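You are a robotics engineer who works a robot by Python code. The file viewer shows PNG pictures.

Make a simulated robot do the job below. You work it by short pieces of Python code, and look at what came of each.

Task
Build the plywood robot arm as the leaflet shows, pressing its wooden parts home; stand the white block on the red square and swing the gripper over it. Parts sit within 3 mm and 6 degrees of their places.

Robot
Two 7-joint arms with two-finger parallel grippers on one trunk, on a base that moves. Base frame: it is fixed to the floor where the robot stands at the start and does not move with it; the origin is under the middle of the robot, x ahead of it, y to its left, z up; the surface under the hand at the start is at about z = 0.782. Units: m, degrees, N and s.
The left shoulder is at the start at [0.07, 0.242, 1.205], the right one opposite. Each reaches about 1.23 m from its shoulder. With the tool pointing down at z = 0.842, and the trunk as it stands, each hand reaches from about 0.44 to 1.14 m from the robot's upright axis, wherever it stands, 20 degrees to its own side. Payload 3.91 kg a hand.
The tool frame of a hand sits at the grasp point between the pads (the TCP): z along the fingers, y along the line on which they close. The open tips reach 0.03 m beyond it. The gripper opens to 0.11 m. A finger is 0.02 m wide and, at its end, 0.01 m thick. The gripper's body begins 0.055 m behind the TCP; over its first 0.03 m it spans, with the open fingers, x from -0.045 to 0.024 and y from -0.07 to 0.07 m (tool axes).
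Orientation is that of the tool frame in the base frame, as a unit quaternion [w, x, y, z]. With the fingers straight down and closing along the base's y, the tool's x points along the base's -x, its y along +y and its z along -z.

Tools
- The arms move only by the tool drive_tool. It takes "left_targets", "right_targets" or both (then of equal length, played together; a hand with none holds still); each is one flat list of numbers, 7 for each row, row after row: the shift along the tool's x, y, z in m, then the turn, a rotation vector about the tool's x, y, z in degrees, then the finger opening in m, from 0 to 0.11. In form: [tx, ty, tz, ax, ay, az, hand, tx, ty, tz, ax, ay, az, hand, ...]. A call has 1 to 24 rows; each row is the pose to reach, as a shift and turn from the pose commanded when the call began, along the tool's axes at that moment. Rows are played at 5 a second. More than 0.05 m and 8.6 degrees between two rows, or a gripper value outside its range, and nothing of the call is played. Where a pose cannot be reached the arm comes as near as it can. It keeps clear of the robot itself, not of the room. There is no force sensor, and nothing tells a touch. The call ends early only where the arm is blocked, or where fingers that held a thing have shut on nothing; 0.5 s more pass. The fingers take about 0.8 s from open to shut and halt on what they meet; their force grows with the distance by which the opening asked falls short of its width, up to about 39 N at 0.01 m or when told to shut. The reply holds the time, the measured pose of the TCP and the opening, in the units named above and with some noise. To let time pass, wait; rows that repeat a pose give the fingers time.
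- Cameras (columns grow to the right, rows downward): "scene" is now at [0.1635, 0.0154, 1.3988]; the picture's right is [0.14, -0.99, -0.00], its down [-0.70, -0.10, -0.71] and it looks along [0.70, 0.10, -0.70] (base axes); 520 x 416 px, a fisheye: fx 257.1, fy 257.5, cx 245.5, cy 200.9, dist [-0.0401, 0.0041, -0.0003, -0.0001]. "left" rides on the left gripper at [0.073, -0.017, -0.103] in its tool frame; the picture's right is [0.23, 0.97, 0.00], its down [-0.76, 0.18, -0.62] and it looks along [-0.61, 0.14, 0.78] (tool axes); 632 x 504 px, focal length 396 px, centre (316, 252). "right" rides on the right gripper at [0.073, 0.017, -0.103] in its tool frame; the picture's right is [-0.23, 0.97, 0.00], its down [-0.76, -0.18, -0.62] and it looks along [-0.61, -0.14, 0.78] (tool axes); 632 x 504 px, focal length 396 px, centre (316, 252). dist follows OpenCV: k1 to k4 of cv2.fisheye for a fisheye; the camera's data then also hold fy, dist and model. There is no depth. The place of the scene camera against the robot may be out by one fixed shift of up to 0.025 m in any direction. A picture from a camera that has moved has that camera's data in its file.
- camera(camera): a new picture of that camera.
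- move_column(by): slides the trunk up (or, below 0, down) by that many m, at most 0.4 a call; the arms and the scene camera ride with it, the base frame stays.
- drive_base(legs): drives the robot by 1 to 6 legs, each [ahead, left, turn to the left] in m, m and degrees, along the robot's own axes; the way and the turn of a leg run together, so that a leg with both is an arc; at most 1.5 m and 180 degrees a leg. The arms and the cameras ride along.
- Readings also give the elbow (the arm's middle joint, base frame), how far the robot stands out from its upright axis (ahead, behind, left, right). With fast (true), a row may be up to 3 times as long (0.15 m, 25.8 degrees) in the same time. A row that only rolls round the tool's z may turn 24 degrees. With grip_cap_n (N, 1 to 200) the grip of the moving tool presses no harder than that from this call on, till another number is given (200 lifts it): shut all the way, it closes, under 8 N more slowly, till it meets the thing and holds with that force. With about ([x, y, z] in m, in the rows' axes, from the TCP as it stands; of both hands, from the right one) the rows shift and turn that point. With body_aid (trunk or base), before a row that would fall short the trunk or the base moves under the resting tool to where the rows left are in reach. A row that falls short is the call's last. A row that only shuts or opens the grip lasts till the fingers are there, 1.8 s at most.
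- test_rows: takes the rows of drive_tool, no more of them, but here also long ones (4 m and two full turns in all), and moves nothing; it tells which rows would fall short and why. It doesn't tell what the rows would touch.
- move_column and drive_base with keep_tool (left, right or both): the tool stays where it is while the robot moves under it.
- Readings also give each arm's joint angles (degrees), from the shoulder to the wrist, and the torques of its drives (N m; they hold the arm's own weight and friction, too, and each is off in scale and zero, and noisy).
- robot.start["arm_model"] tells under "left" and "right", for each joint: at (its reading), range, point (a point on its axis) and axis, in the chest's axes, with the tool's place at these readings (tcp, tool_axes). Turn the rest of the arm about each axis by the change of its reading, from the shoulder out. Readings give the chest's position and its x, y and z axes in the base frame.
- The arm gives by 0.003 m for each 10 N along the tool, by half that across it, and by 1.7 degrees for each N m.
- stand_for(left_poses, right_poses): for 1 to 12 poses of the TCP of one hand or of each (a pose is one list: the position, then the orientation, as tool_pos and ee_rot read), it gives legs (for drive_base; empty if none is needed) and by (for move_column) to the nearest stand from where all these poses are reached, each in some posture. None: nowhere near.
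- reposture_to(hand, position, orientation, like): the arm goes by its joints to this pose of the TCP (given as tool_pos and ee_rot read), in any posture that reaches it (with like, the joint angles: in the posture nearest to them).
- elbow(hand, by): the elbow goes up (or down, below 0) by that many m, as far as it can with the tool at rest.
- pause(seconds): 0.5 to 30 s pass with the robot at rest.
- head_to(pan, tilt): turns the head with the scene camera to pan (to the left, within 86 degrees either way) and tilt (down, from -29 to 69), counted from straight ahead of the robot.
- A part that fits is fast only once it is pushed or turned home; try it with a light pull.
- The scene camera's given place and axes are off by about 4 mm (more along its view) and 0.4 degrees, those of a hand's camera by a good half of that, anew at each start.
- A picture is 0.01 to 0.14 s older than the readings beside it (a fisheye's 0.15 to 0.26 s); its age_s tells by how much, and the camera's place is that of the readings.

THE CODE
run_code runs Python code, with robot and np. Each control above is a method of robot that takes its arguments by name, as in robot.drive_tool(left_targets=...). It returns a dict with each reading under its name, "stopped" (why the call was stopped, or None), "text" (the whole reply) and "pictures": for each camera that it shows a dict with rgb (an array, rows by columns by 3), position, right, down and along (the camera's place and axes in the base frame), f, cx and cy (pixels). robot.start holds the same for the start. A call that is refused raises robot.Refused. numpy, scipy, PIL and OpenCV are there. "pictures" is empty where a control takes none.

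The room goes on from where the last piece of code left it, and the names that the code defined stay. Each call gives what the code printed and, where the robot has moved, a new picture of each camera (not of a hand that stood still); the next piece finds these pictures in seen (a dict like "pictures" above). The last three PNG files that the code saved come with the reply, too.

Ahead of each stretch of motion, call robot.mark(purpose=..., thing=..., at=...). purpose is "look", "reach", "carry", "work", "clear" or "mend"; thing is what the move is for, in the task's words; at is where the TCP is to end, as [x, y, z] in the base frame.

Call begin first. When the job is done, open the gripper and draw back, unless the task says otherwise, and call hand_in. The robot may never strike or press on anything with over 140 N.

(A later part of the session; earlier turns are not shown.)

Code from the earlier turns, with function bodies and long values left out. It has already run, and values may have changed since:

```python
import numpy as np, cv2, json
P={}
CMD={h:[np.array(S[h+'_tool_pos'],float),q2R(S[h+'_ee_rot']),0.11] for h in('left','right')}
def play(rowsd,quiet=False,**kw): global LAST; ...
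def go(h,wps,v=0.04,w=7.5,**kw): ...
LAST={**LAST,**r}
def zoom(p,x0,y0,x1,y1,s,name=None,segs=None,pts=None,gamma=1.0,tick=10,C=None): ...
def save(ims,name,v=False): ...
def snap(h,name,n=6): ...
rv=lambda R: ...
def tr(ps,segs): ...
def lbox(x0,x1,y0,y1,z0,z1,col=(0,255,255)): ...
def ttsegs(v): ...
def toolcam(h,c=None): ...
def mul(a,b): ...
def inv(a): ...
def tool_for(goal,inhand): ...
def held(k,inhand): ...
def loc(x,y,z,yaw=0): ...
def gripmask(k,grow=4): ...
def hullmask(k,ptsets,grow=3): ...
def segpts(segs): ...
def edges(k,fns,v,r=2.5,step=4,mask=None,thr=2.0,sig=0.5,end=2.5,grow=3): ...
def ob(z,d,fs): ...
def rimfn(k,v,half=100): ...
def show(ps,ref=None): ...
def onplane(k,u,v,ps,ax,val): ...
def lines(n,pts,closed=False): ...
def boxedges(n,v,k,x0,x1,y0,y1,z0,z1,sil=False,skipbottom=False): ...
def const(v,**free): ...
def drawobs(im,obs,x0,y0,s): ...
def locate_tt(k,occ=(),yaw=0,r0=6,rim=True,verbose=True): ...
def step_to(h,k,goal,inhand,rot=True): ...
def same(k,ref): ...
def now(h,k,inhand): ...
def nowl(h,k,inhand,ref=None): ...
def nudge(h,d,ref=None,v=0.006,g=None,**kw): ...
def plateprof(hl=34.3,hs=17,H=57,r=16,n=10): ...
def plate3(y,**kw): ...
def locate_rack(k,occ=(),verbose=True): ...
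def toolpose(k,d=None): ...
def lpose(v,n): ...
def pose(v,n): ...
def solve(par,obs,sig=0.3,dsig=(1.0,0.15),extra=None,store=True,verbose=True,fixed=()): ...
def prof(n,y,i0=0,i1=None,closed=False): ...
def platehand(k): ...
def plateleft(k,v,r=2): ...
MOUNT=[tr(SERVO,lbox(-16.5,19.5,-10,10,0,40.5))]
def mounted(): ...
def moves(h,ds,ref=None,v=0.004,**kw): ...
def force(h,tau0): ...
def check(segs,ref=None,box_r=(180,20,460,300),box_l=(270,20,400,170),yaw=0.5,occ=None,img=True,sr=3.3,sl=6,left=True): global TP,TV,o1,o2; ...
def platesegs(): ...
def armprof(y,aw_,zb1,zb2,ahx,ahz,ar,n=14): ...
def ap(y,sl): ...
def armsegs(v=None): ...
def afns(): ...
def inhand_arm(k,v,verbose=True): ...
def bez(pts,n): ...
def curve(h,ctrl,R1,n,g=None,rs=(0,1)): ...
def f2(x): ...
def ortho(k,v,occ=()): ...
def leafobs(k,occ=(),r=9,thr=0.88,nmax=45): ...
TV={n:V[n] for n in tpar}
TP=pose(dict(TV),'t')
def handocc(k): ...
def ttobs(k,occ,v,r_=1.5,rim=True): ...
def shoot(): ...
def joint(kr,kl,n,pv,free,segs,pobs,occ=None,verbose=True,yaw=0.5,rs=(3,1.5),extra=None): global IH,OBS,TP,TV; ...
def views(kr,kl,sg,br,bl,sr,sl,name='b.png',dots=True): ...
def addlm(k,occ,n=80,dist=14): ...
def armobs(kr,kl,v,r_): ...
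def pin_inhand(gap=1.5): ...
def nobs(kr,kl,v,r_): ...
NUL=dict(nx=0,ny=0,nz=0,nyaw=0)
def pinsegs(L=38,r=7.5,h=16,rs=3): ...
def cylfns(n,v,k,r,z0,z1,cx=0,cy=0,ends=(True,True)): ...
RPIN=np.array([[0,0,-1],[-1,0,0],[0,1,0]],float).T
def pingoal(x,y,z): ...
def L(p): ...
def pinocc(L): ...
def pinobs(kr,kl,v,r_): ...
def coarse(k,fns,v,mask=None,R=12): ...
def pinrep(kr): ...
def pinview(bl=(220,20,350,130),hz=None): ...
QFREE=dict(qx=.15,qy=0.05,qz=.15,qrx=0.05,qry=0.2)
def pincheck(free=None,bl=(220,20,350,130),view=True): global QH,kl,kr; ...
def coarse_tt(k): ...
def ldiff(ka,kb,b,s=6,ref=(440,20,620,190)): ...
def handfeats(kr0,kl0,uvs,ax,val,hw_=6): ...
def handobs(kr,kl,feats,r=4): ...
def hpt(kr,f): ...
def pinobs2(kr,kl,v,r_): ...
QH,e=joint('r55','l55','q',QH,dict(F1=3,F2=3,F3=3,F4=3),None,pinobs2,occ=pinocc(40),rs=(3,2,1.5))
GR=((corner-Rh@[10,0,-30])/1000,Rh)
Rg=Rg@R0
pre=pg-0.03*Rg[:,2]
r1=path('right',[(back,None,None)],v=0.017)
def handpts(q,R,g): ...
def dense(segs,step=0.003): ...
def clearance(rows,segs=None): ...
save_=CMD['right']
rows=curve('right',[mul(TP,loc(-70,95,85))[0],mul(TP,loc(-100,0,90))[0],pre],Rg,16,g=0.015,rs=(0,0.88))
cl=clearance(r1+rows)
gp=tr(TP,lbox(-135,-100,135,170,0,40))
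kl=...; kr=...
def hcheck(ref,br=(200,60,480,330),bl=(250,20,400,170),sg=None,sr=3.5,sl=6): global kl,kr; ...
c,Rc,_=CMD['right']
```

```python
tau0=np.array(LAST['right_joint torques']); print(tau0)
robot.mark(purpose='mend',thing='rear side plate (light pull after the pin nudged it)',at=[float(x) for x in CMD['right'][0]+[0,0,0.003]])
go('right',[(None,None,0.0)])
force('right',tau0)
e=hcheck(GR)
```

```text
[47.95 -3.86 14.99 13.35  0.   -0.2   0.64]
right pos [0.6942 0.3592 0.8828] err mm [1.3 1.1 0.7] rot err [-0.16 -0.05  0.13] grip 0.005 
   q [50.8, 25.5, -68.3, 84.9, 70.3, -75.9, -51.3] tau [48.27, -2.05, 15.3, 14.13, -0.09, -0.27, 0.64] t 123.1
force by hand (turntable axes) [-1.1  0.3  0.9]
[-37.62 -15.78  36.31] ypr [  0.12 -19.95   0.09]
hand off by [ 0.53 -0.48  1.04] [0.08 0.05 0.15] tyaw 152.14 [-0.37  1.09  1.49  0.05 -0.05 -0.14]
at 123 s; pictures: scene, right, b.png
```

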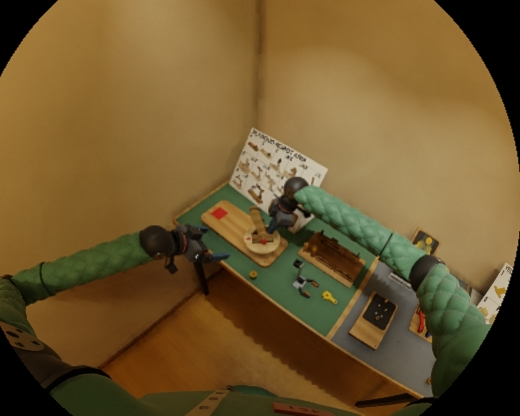

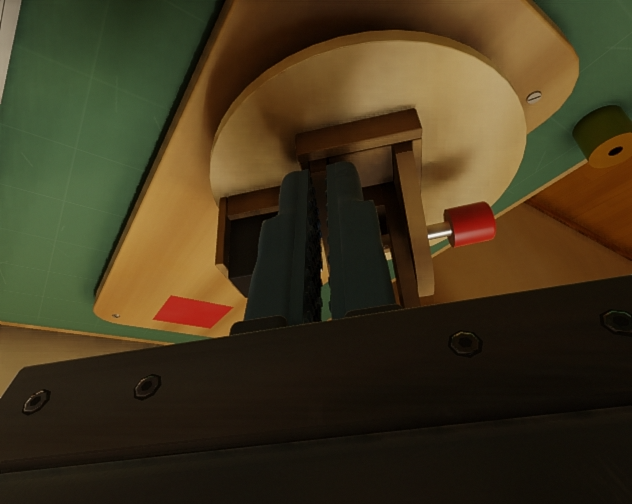

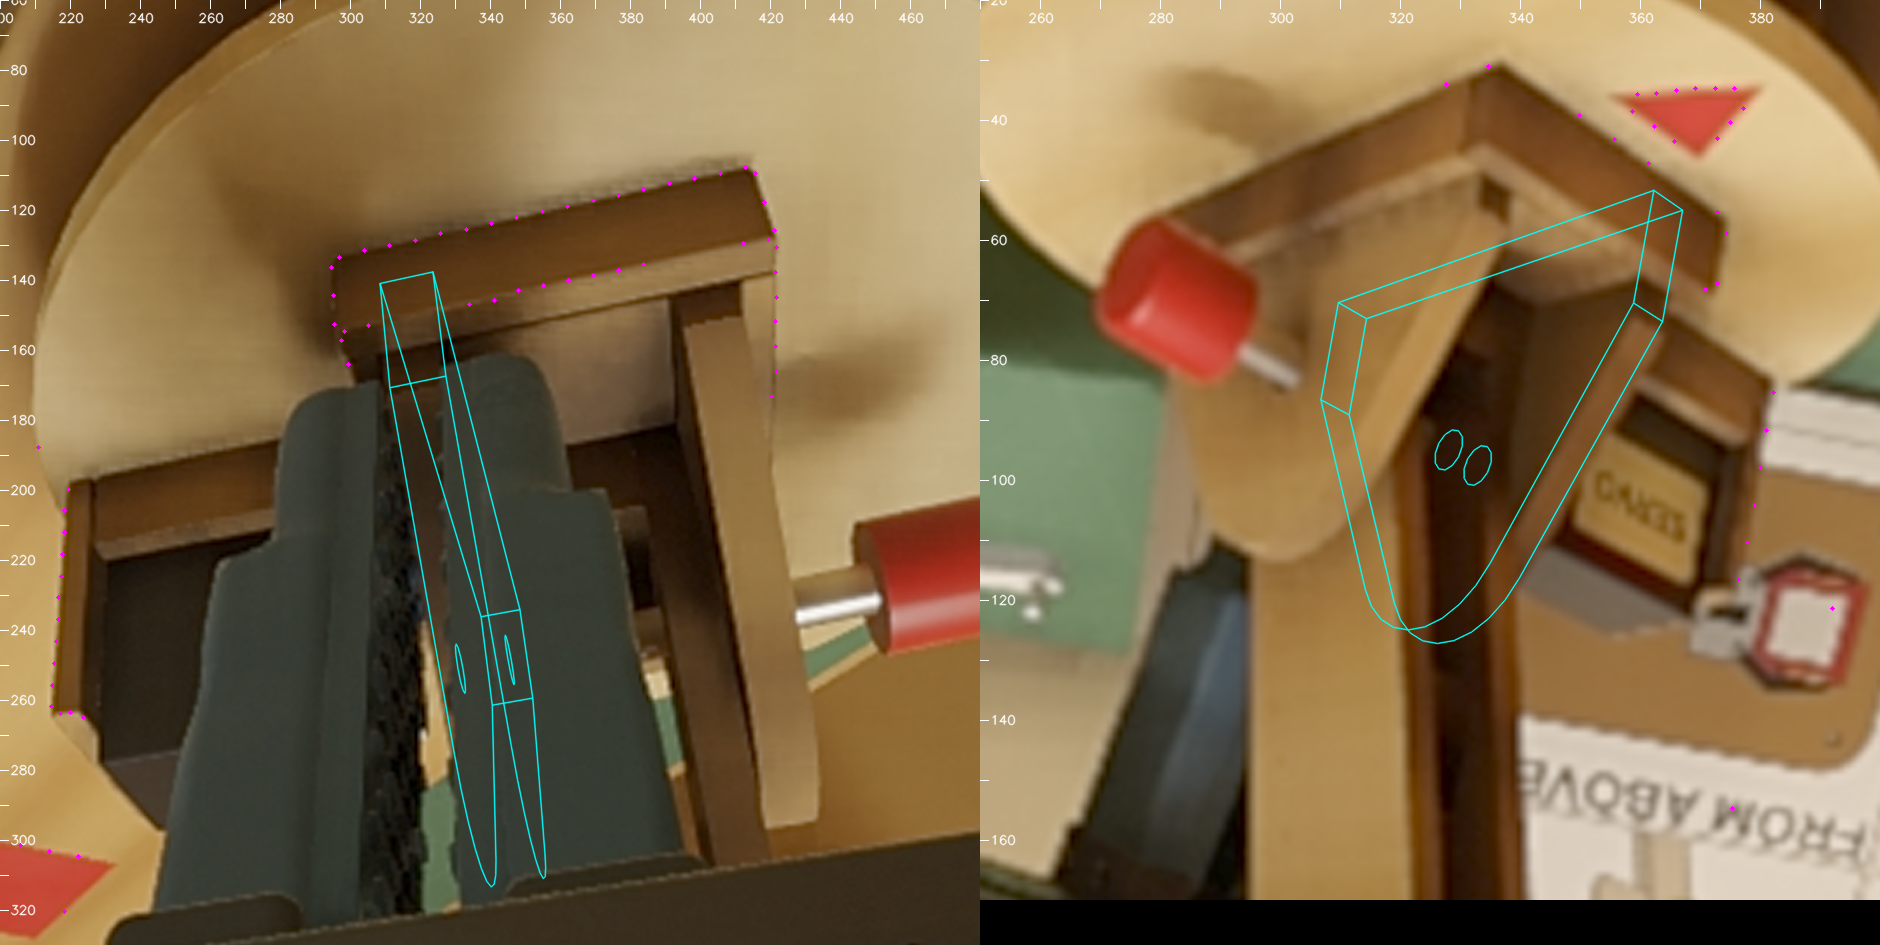

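```python
k0r,k0l=kr,kl; e0=e.copy(); SEAT=[CMD['right'][0].copy(),CMD['right'][1].copy()]
moves('right',[(0,0,3)],v=0.003)
force('right',tau0)
e=hcheck(GR); print('moved',np.round(e-e0,2))
save(ldiff(k0l,kl,(290,30,390,140)),'c.png')
```

```text
right pos [0.6945 0.3578 0.8845] err mm [ 1.6 -0.3 -0.6] rot err [-0.05 -0.07  0.11] grip 0.005 
   q [50.8, 25.7, -68.3, 85.3, 70.3, -76.0, -51.1] tau [48.36, -2.23, 14.64, 13.59, 0.03, -0.31, 0.59] t 123.6
force by hand (turntable axes) [-0.8  0.7  0.5]
[-37.58 -15.11  38.26] ypr [  0.19 -19.93  -0.02]
hand off by [0.57 0.19 2.99] [-0.02  0.07  0.18] tyaw 152.09 [-1.12  0.46  0.35  0.21  0.04 -0.18]
moved [0.04 0.67 1.95]
at 124 s; pictures: scene, b.png, c.png
```

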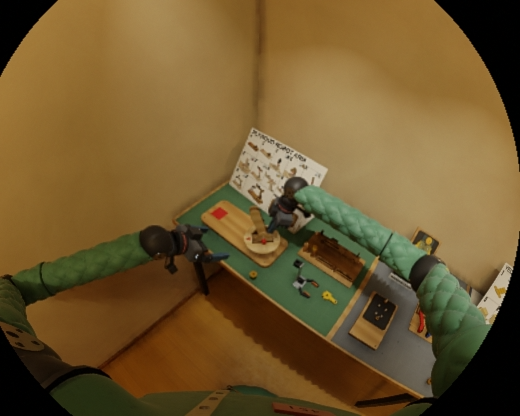

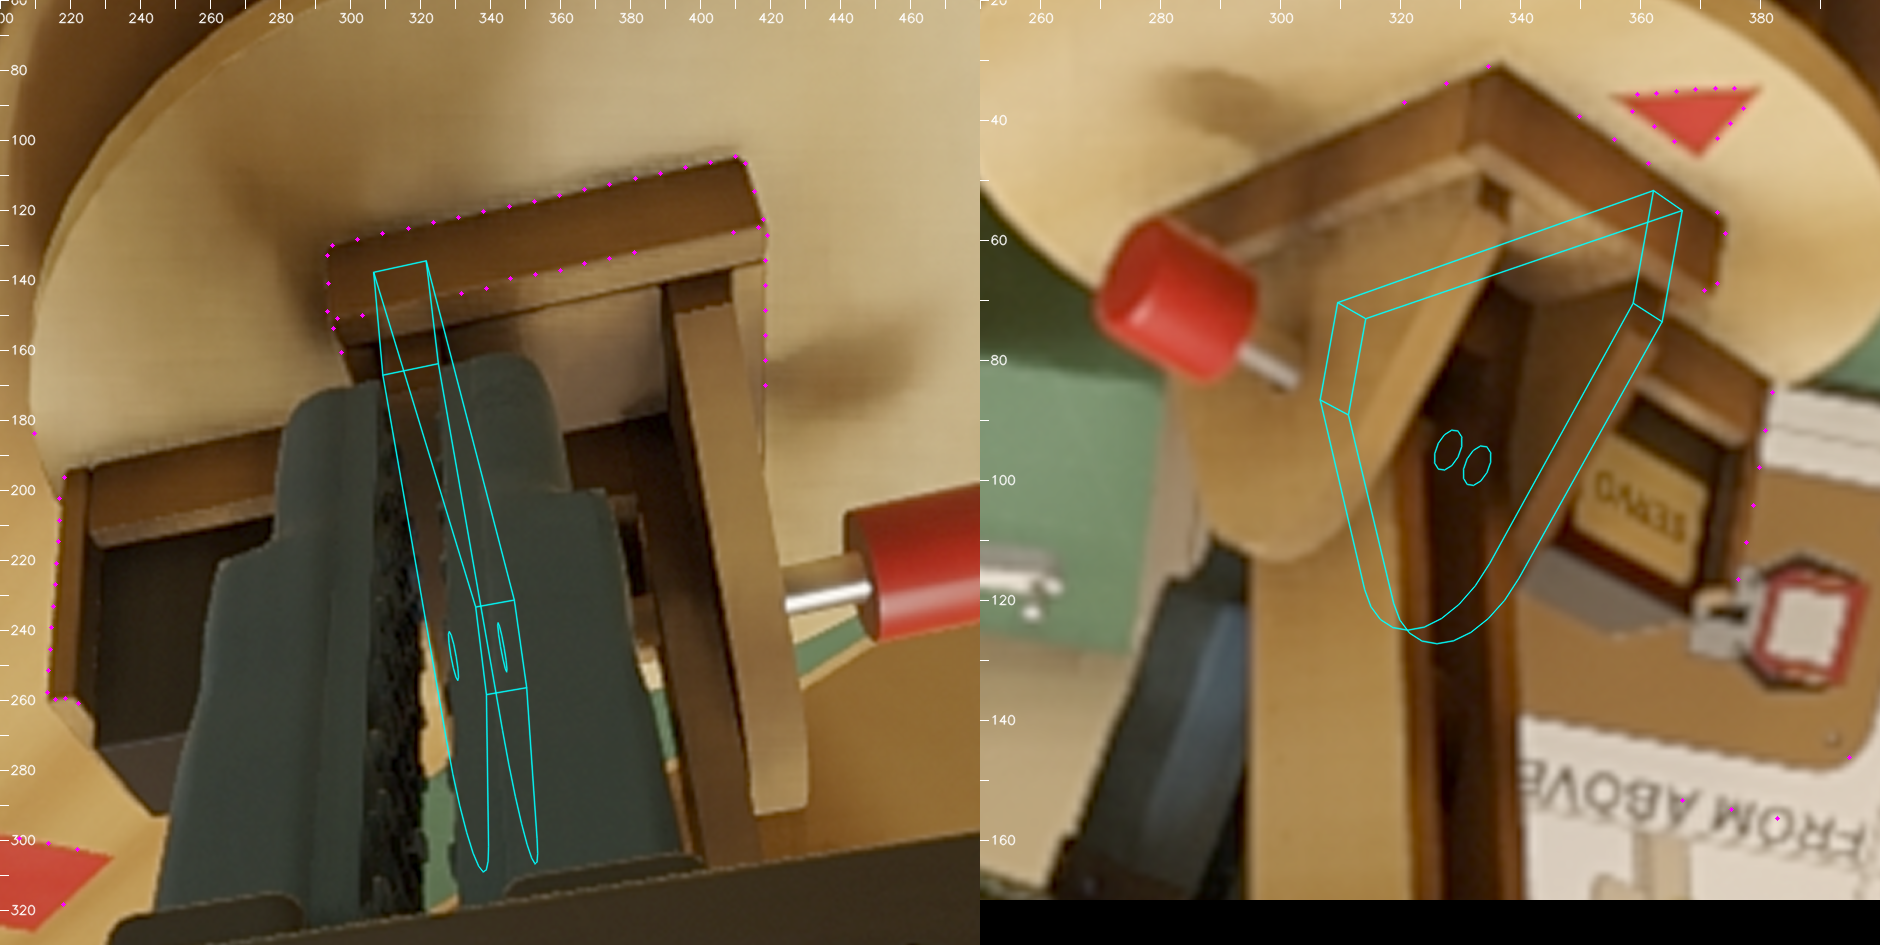

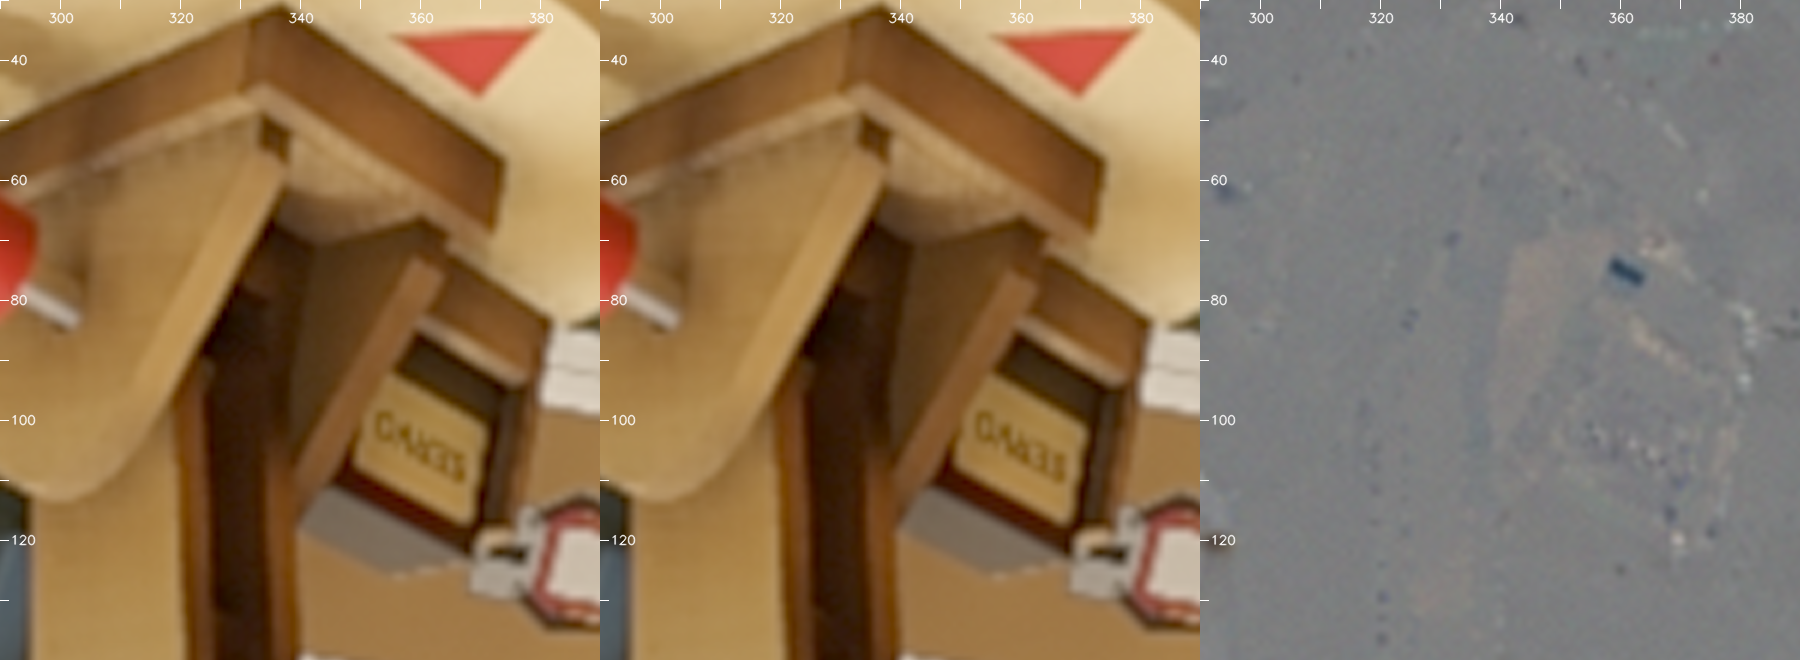

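```python
robot.mark(purpose='mend',thing='rear side plate (lift clear and press home again)',at=[float(x) for x in SEAT[0]])
moves('right',[(0,-0.3,12.5)],v=0.007)
force('right',tau0); tau1=np.array(LAST['right_joint torques'])
e=hcheck(GR); print('moved',np.round(e-e0,2))
save(ldiff(k0l,kl,(290,30,390,140)),'c.png')
```

```text
right pos [0.6946 0.358  0.8978] err mm [ 1.5 -0.4  0.2] rot err [-0.16 -0.05  0.13] grip 0.005 
   q [51.4, 25.9, -67.9, 86.0, 70.8, -76.9, -50.5] tau [48.81, -2.55, 15.54, 12.84, 0.06, -0.2, 0.61] t 124.4
force by hand (turntable axes) [-0.7  0.1  1.1]
[-37.77 -16.06  52.1 ] ypr [  0.18 -19.95   0.06]
hand off by [ 0.38 -0.76 16.83] [0.06 0.05 0.2 ] tyaw 152.09 [-0.42 -0.09  1.27  0.21 -0.01 -0.15]
moved [-0.15 -0.28 15.79]
at 124 s; pictures: scene, right, b.png, c.png
```

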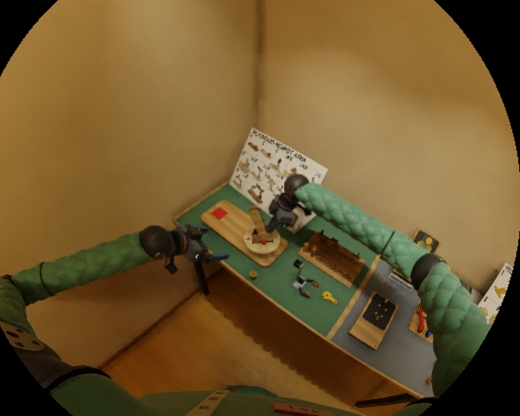

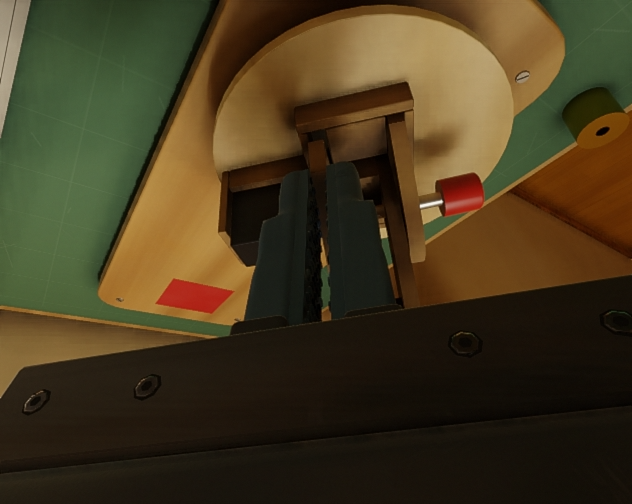

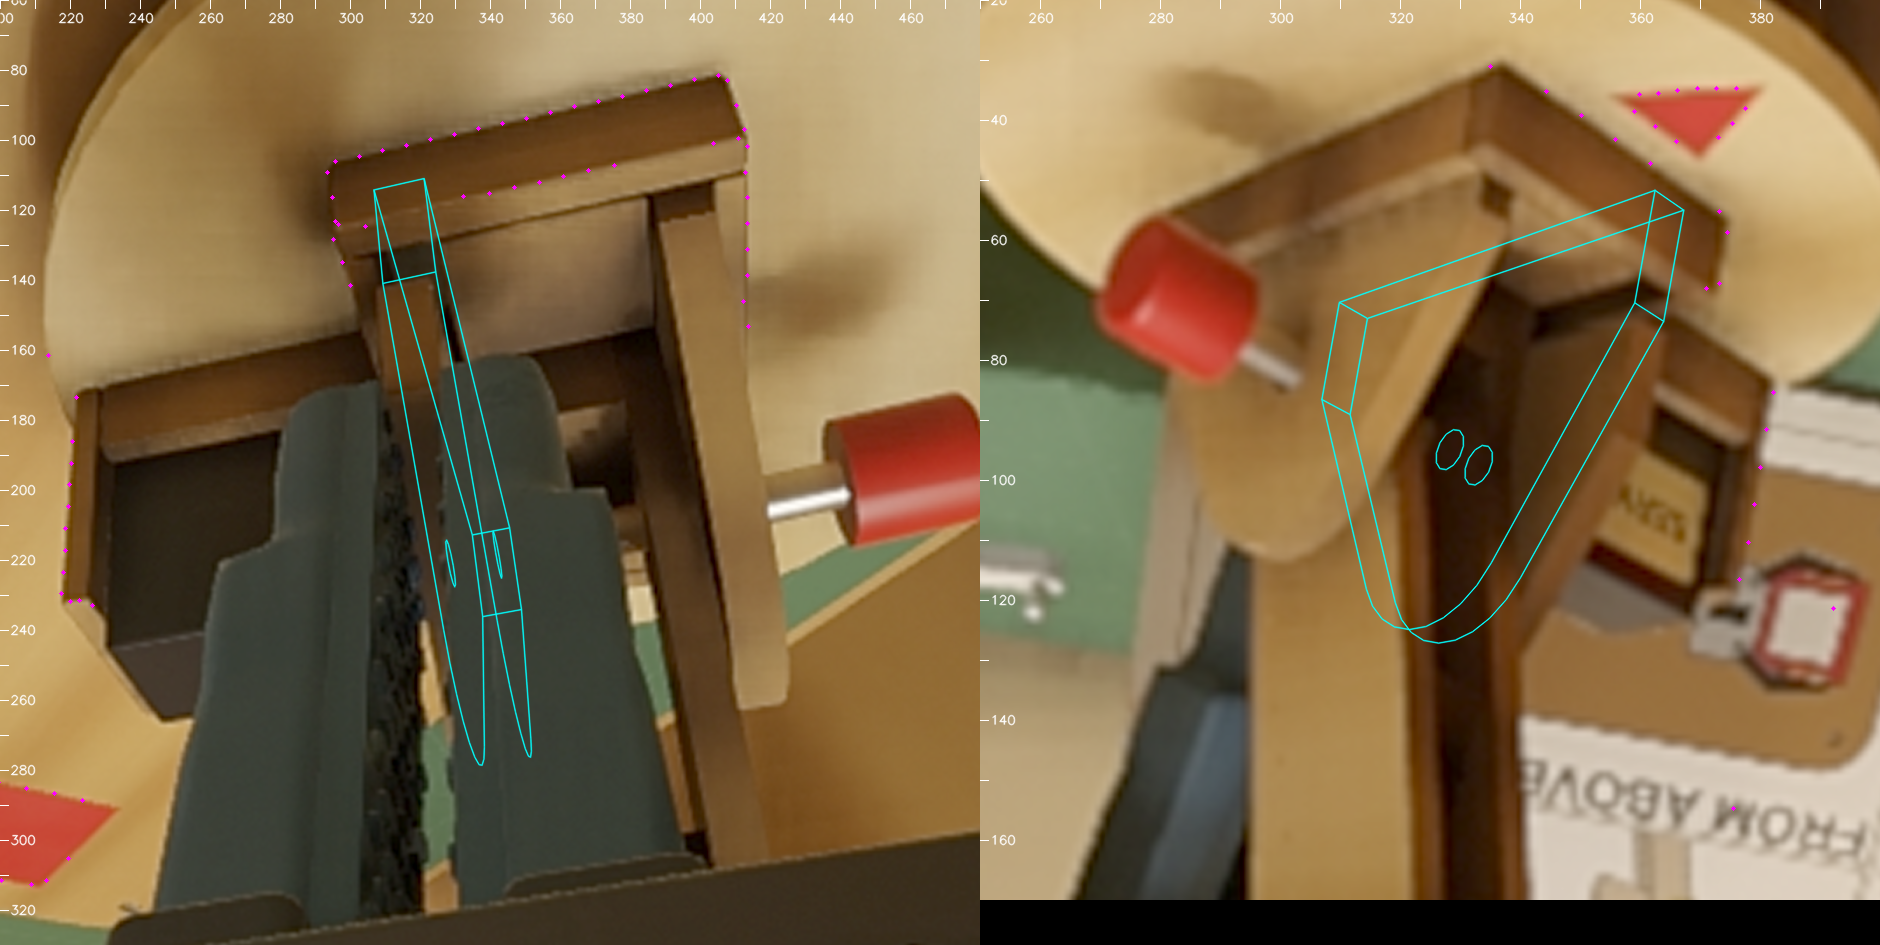

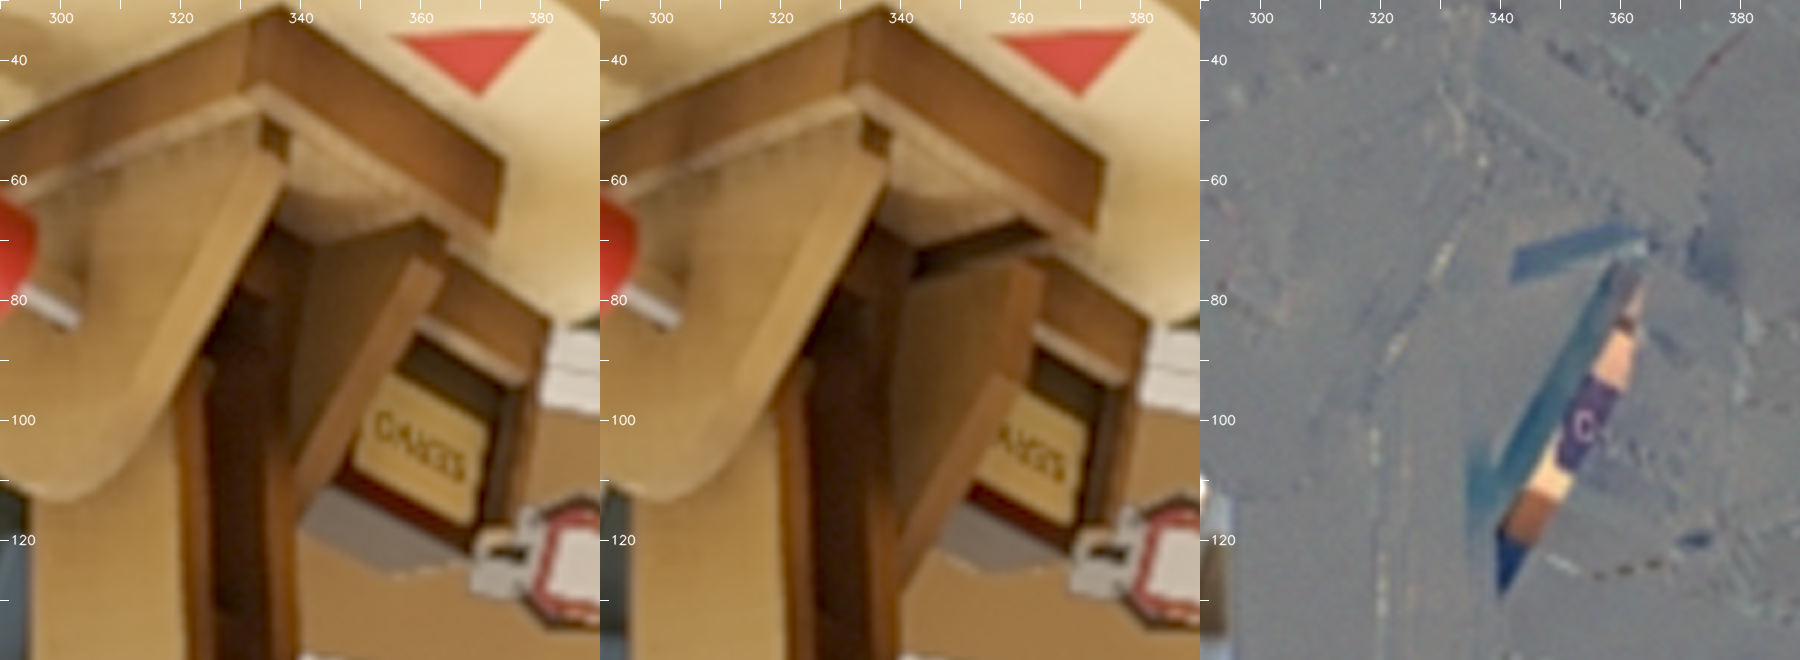

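```python
moves('right',[(0.15,0.55,-3),(0.15,0.55,-10)],v=0.004)
f=force('right',tau1)
if f[2]>-6:
    moves('right',[(0,0,-13.5)],v=0.0035); force('right',tau1)
e=hcheck(GR); print('moved',np.round(e-e0,2))
save(ldiff(k0l,kl,(290,30,390,140)),'c.png')
```

```text
right pos [0.694  0.3587 0.8887] err mm [1.3 0.8 1.1] rot err [-0.24  0.09  0.15] grip 0.005 
   q [50.9, 25.7, -68.0, 85.3, 70.5, -76.3, -51.1] tau [48.23, -1.86, 15.21, 12.41, -0.31, -0.32, 0.74] t 125.3
force by hand (turntable axes) [-1.1 -0.7 -1.4]
right pos [0.6933 0.3587 0.8811] err mm [0.6 0.8 7. ] rot err [-0.09  0.17  0.25] grip 0.005 
   q [50.5, 25.3, -68.1, 84.4, 70.4, -75.8, -51.9] tau [37.04, 2.23, 8.05, 7.5, -1.66, -0.46, 0.91] t 126.5
force by hand (turntable axes) [ -1.3  -4.3 -18.9]
[-37.47 -15.57  34.95] ypr [  0.23 -20.18   0.03]
hand off by [ 0.68 -0.27 -0.32] [ 0.03 -0.18  0.24] tyaw 152.07 [-1.85  0.77  2.    0.    0.05 -0.31]
moved [ 0.15  0.22 -1.36]
at 127 s; pictures: scene, right, b.png, c.png
```

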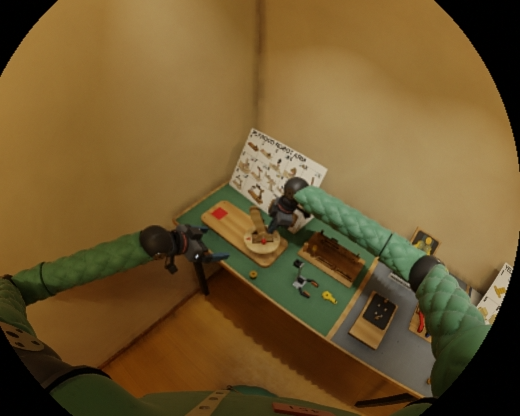

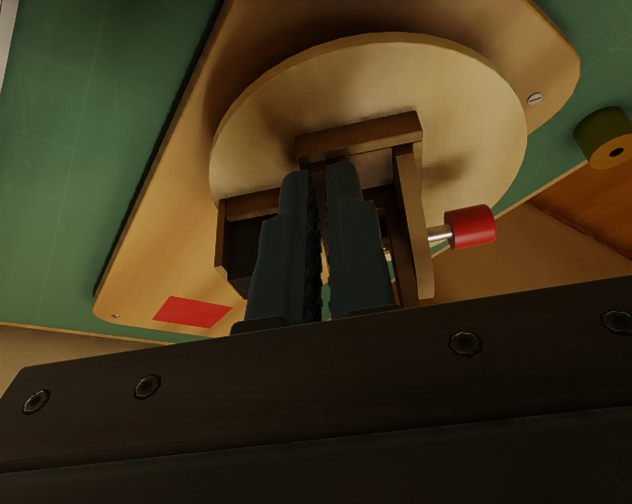

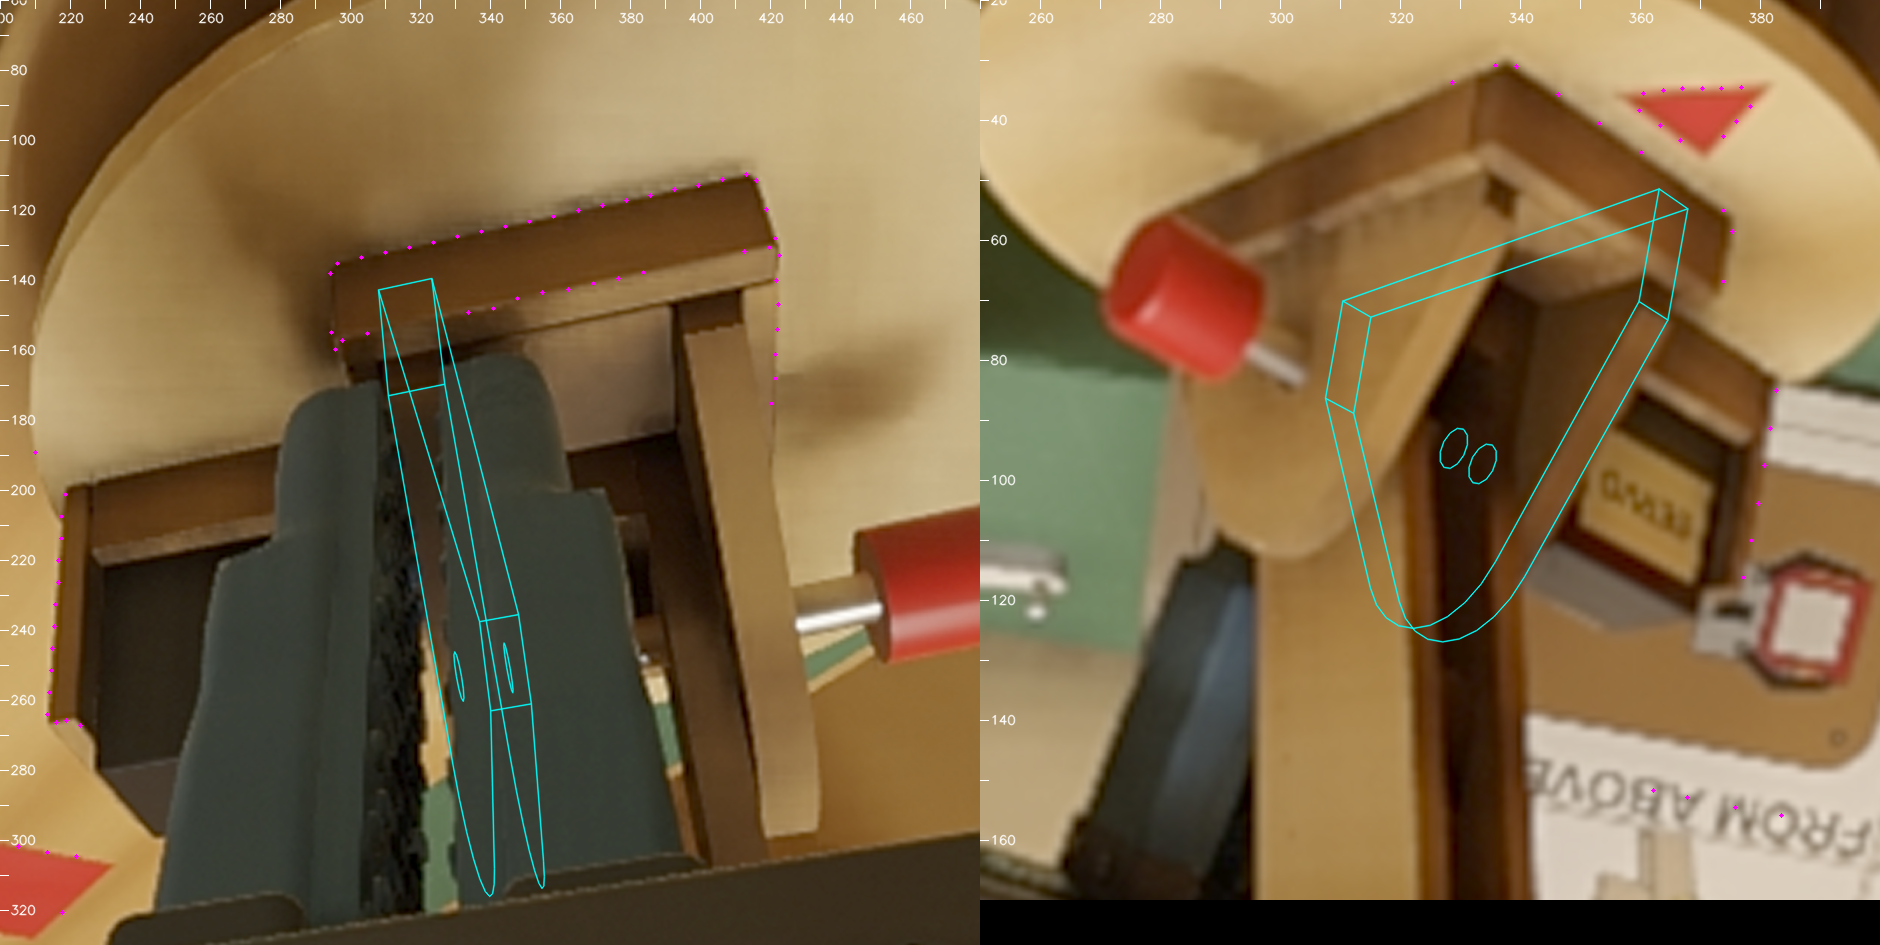

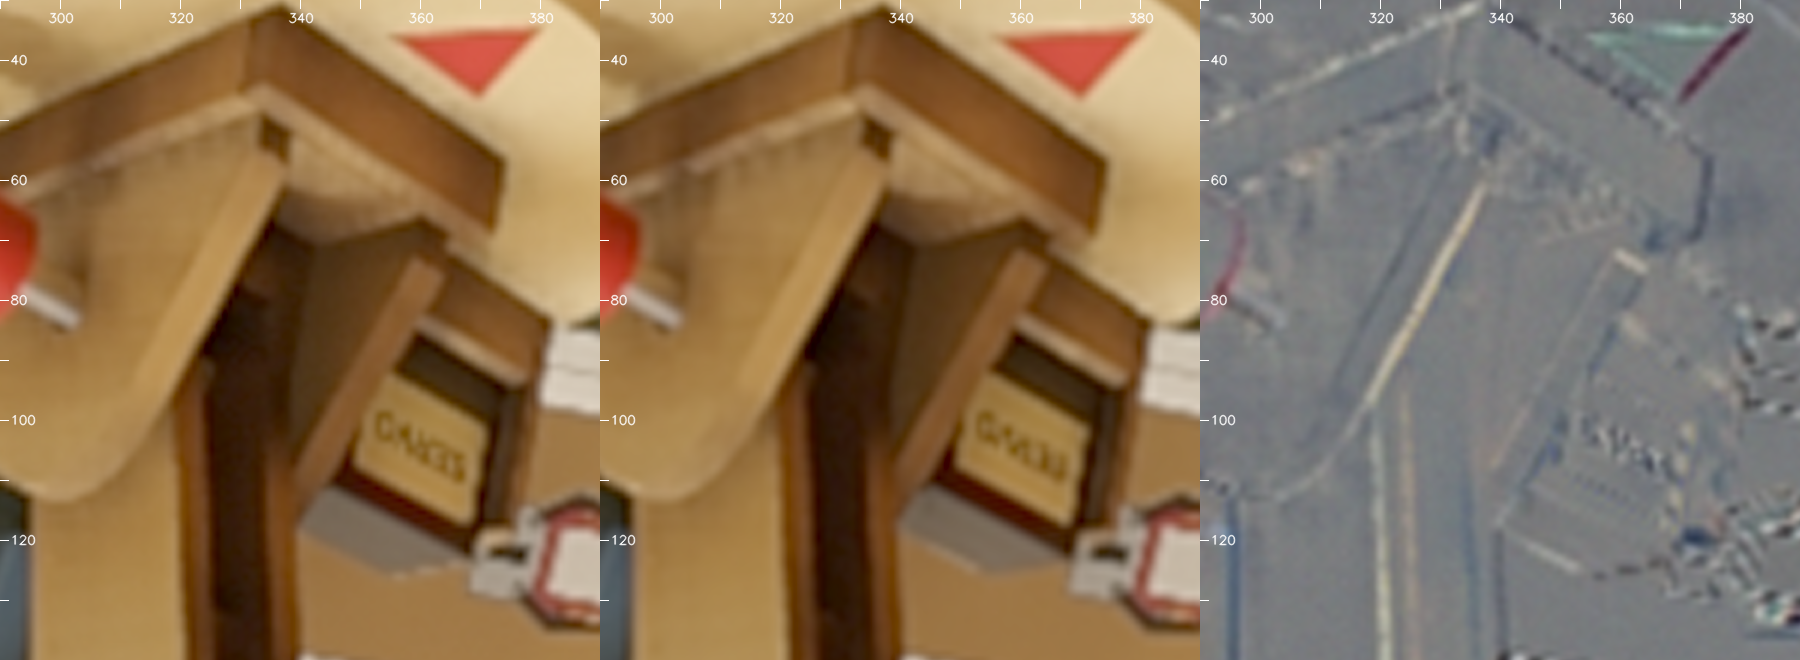

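```python
kpl=kl
robot.mark(purpose='work',thing='rear side plate (light pull)',at=[float(x) for x in SEAT[0]])
moves('right',[(0,-0.2,9.3)],v=0.0035); force('right',tau1)
e=hcheck(GR); print('moved',np.round(e-e0,2))
save(ldiff(kpl,kl,(290,30,390,140)),'c.png')
```

```text
right pos [0.6932 0.3588 0.8812] err mm [ 0.4  0.7 -2.2] rot err [-0.22  0.08  0.26] grip 0.005 
   q [50.5, 25.5, -68.1, 84.8, 70.3, -76.0, -51.5] tau [49.63, 0.39, 16.26, 12.9, -0.37, -0.06, 0.82] t 127.3
force by hand (turntable axes) [-1.8 -1.7  0.2]
[-37.46 -15.69  35.05] ypr [  0.19 -20.13   0.14]
hand off by [ 0.7  -0.39 -0.22] [ 0.13 -0.13  0.24] tyaw 152.10 [-0.07  0.67  0.71  0.16  0.07 -0.21]
moved [ 0.17  0.09 -1.26]
at 127 s; pictures: scene, b.png, c.png
```

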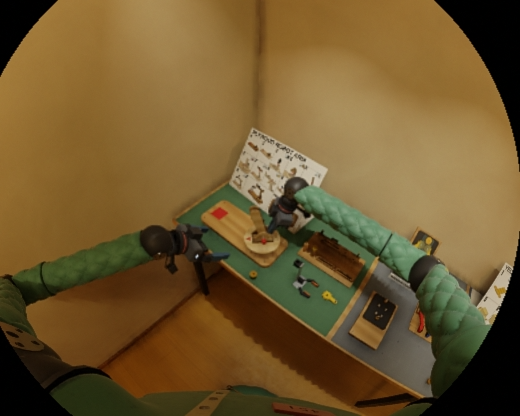

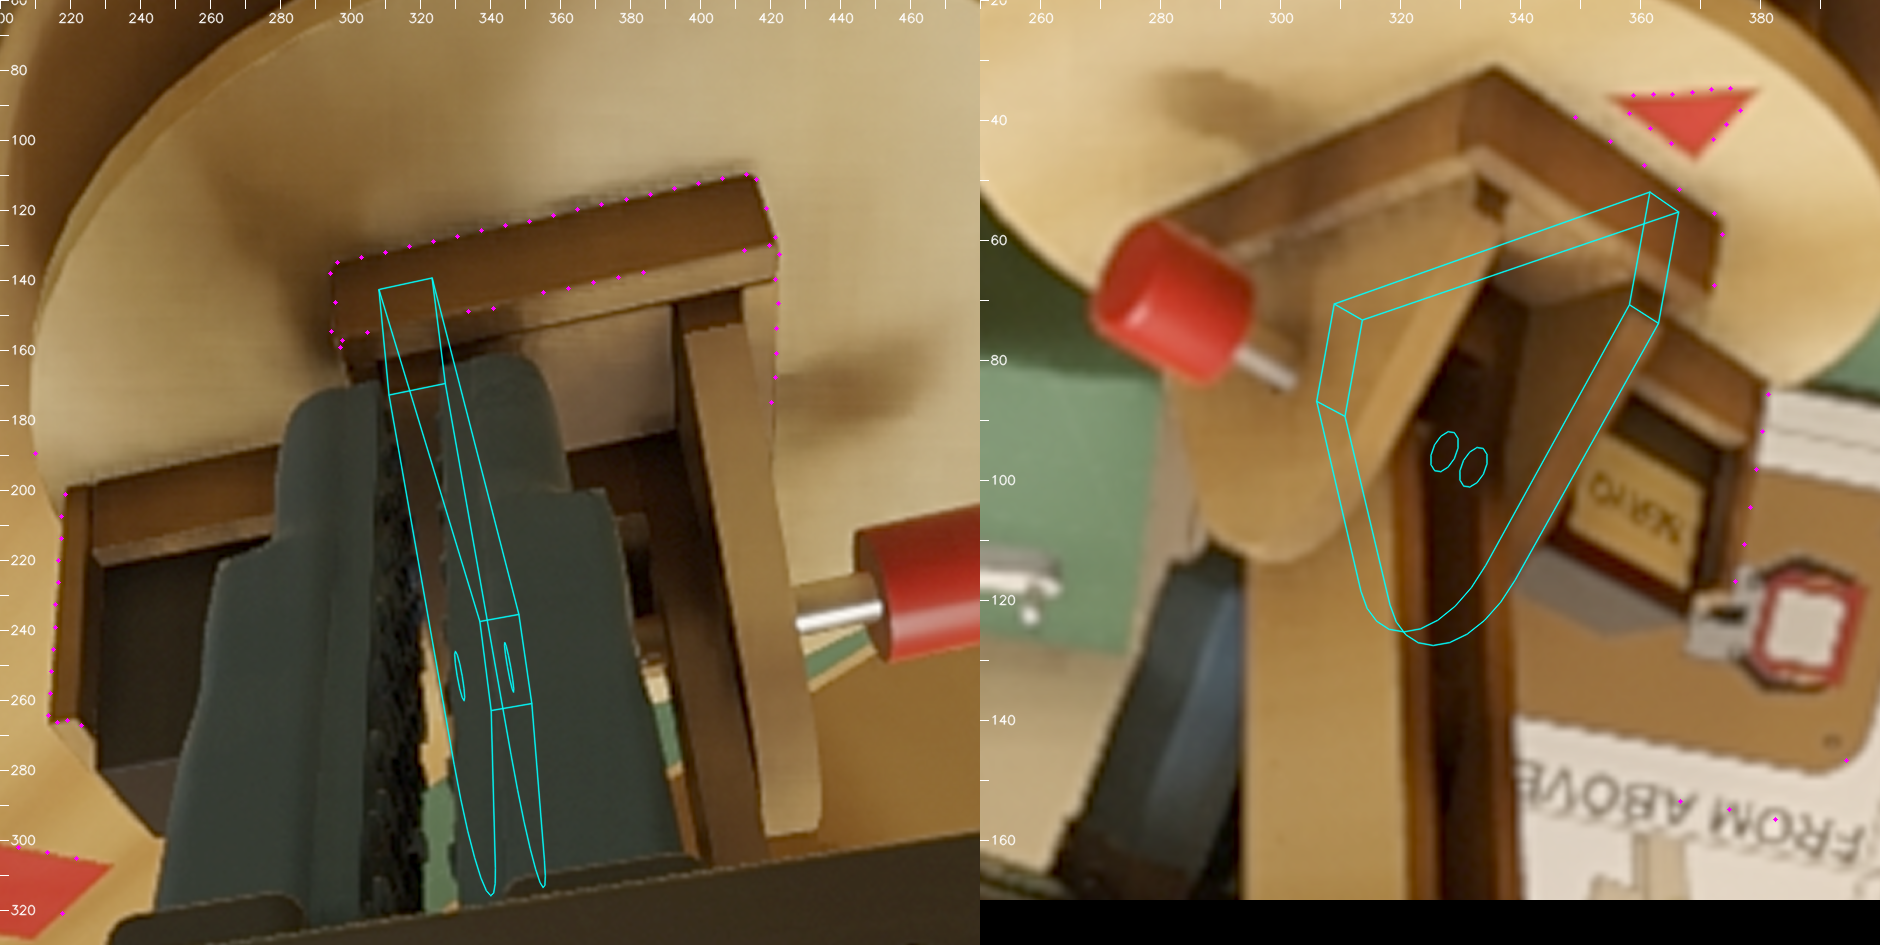

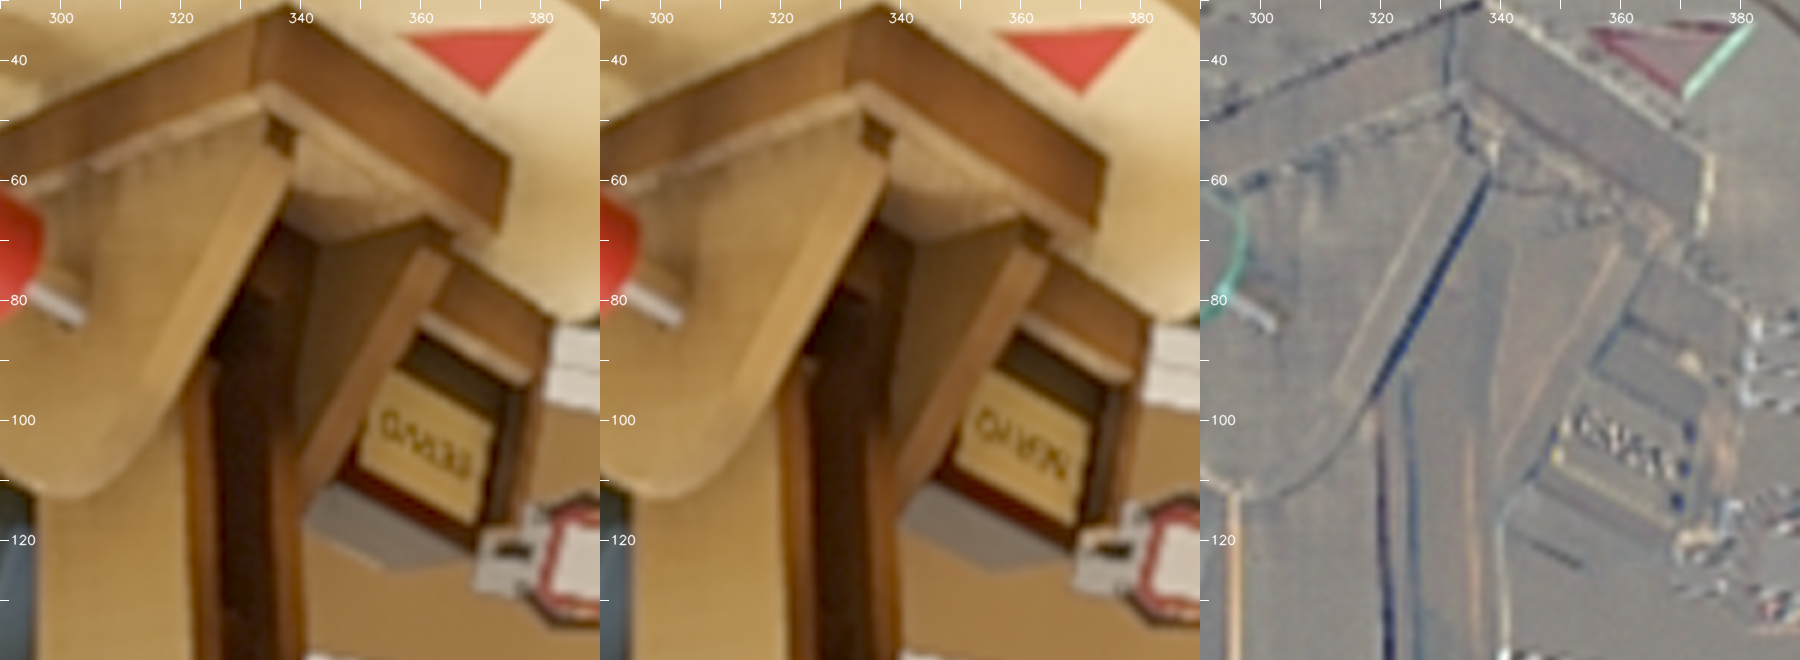

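```python
kpl=kl; e1=e.copy()
moves('right',[(0.2,0.3,1.4)],v=0.0035); force('right',tau1)
e=hcheck(GR); print('moved',np.round(e-e1,2))
save(ldiff(kpl,kl,(290,30,390,140)),'c.png')
```

```text
right pos [0.6931 0.3586 0.8812] err mm [ 0.6  0.6 -3.6] rot err [-0.14 -0.05  0.24] grip 0.005 
   q [50.5, 25.5, -68.1, 85.0, 70.1, -75.9, -51.3] tau [51.07, -1.6, 17.25, 16.0, 0.53, -0.75, 0.41] t 127.6
force by hand (turntable axes) [-1.9  4.2  6.3]
[-37.35 -15.61  35.08] ypr [  0.13 -20.04   0.12]
hand off by [ 0.8  -0.31 -0.19] [ 0.11 -0.04  0.17] tyaw 152.14 [-0.44  1.38  2.7   0.03  0.12 -0.07]
moved [0.1  0.08 0.03]
at 128 s; pictures: scene, b.png, c.png
```

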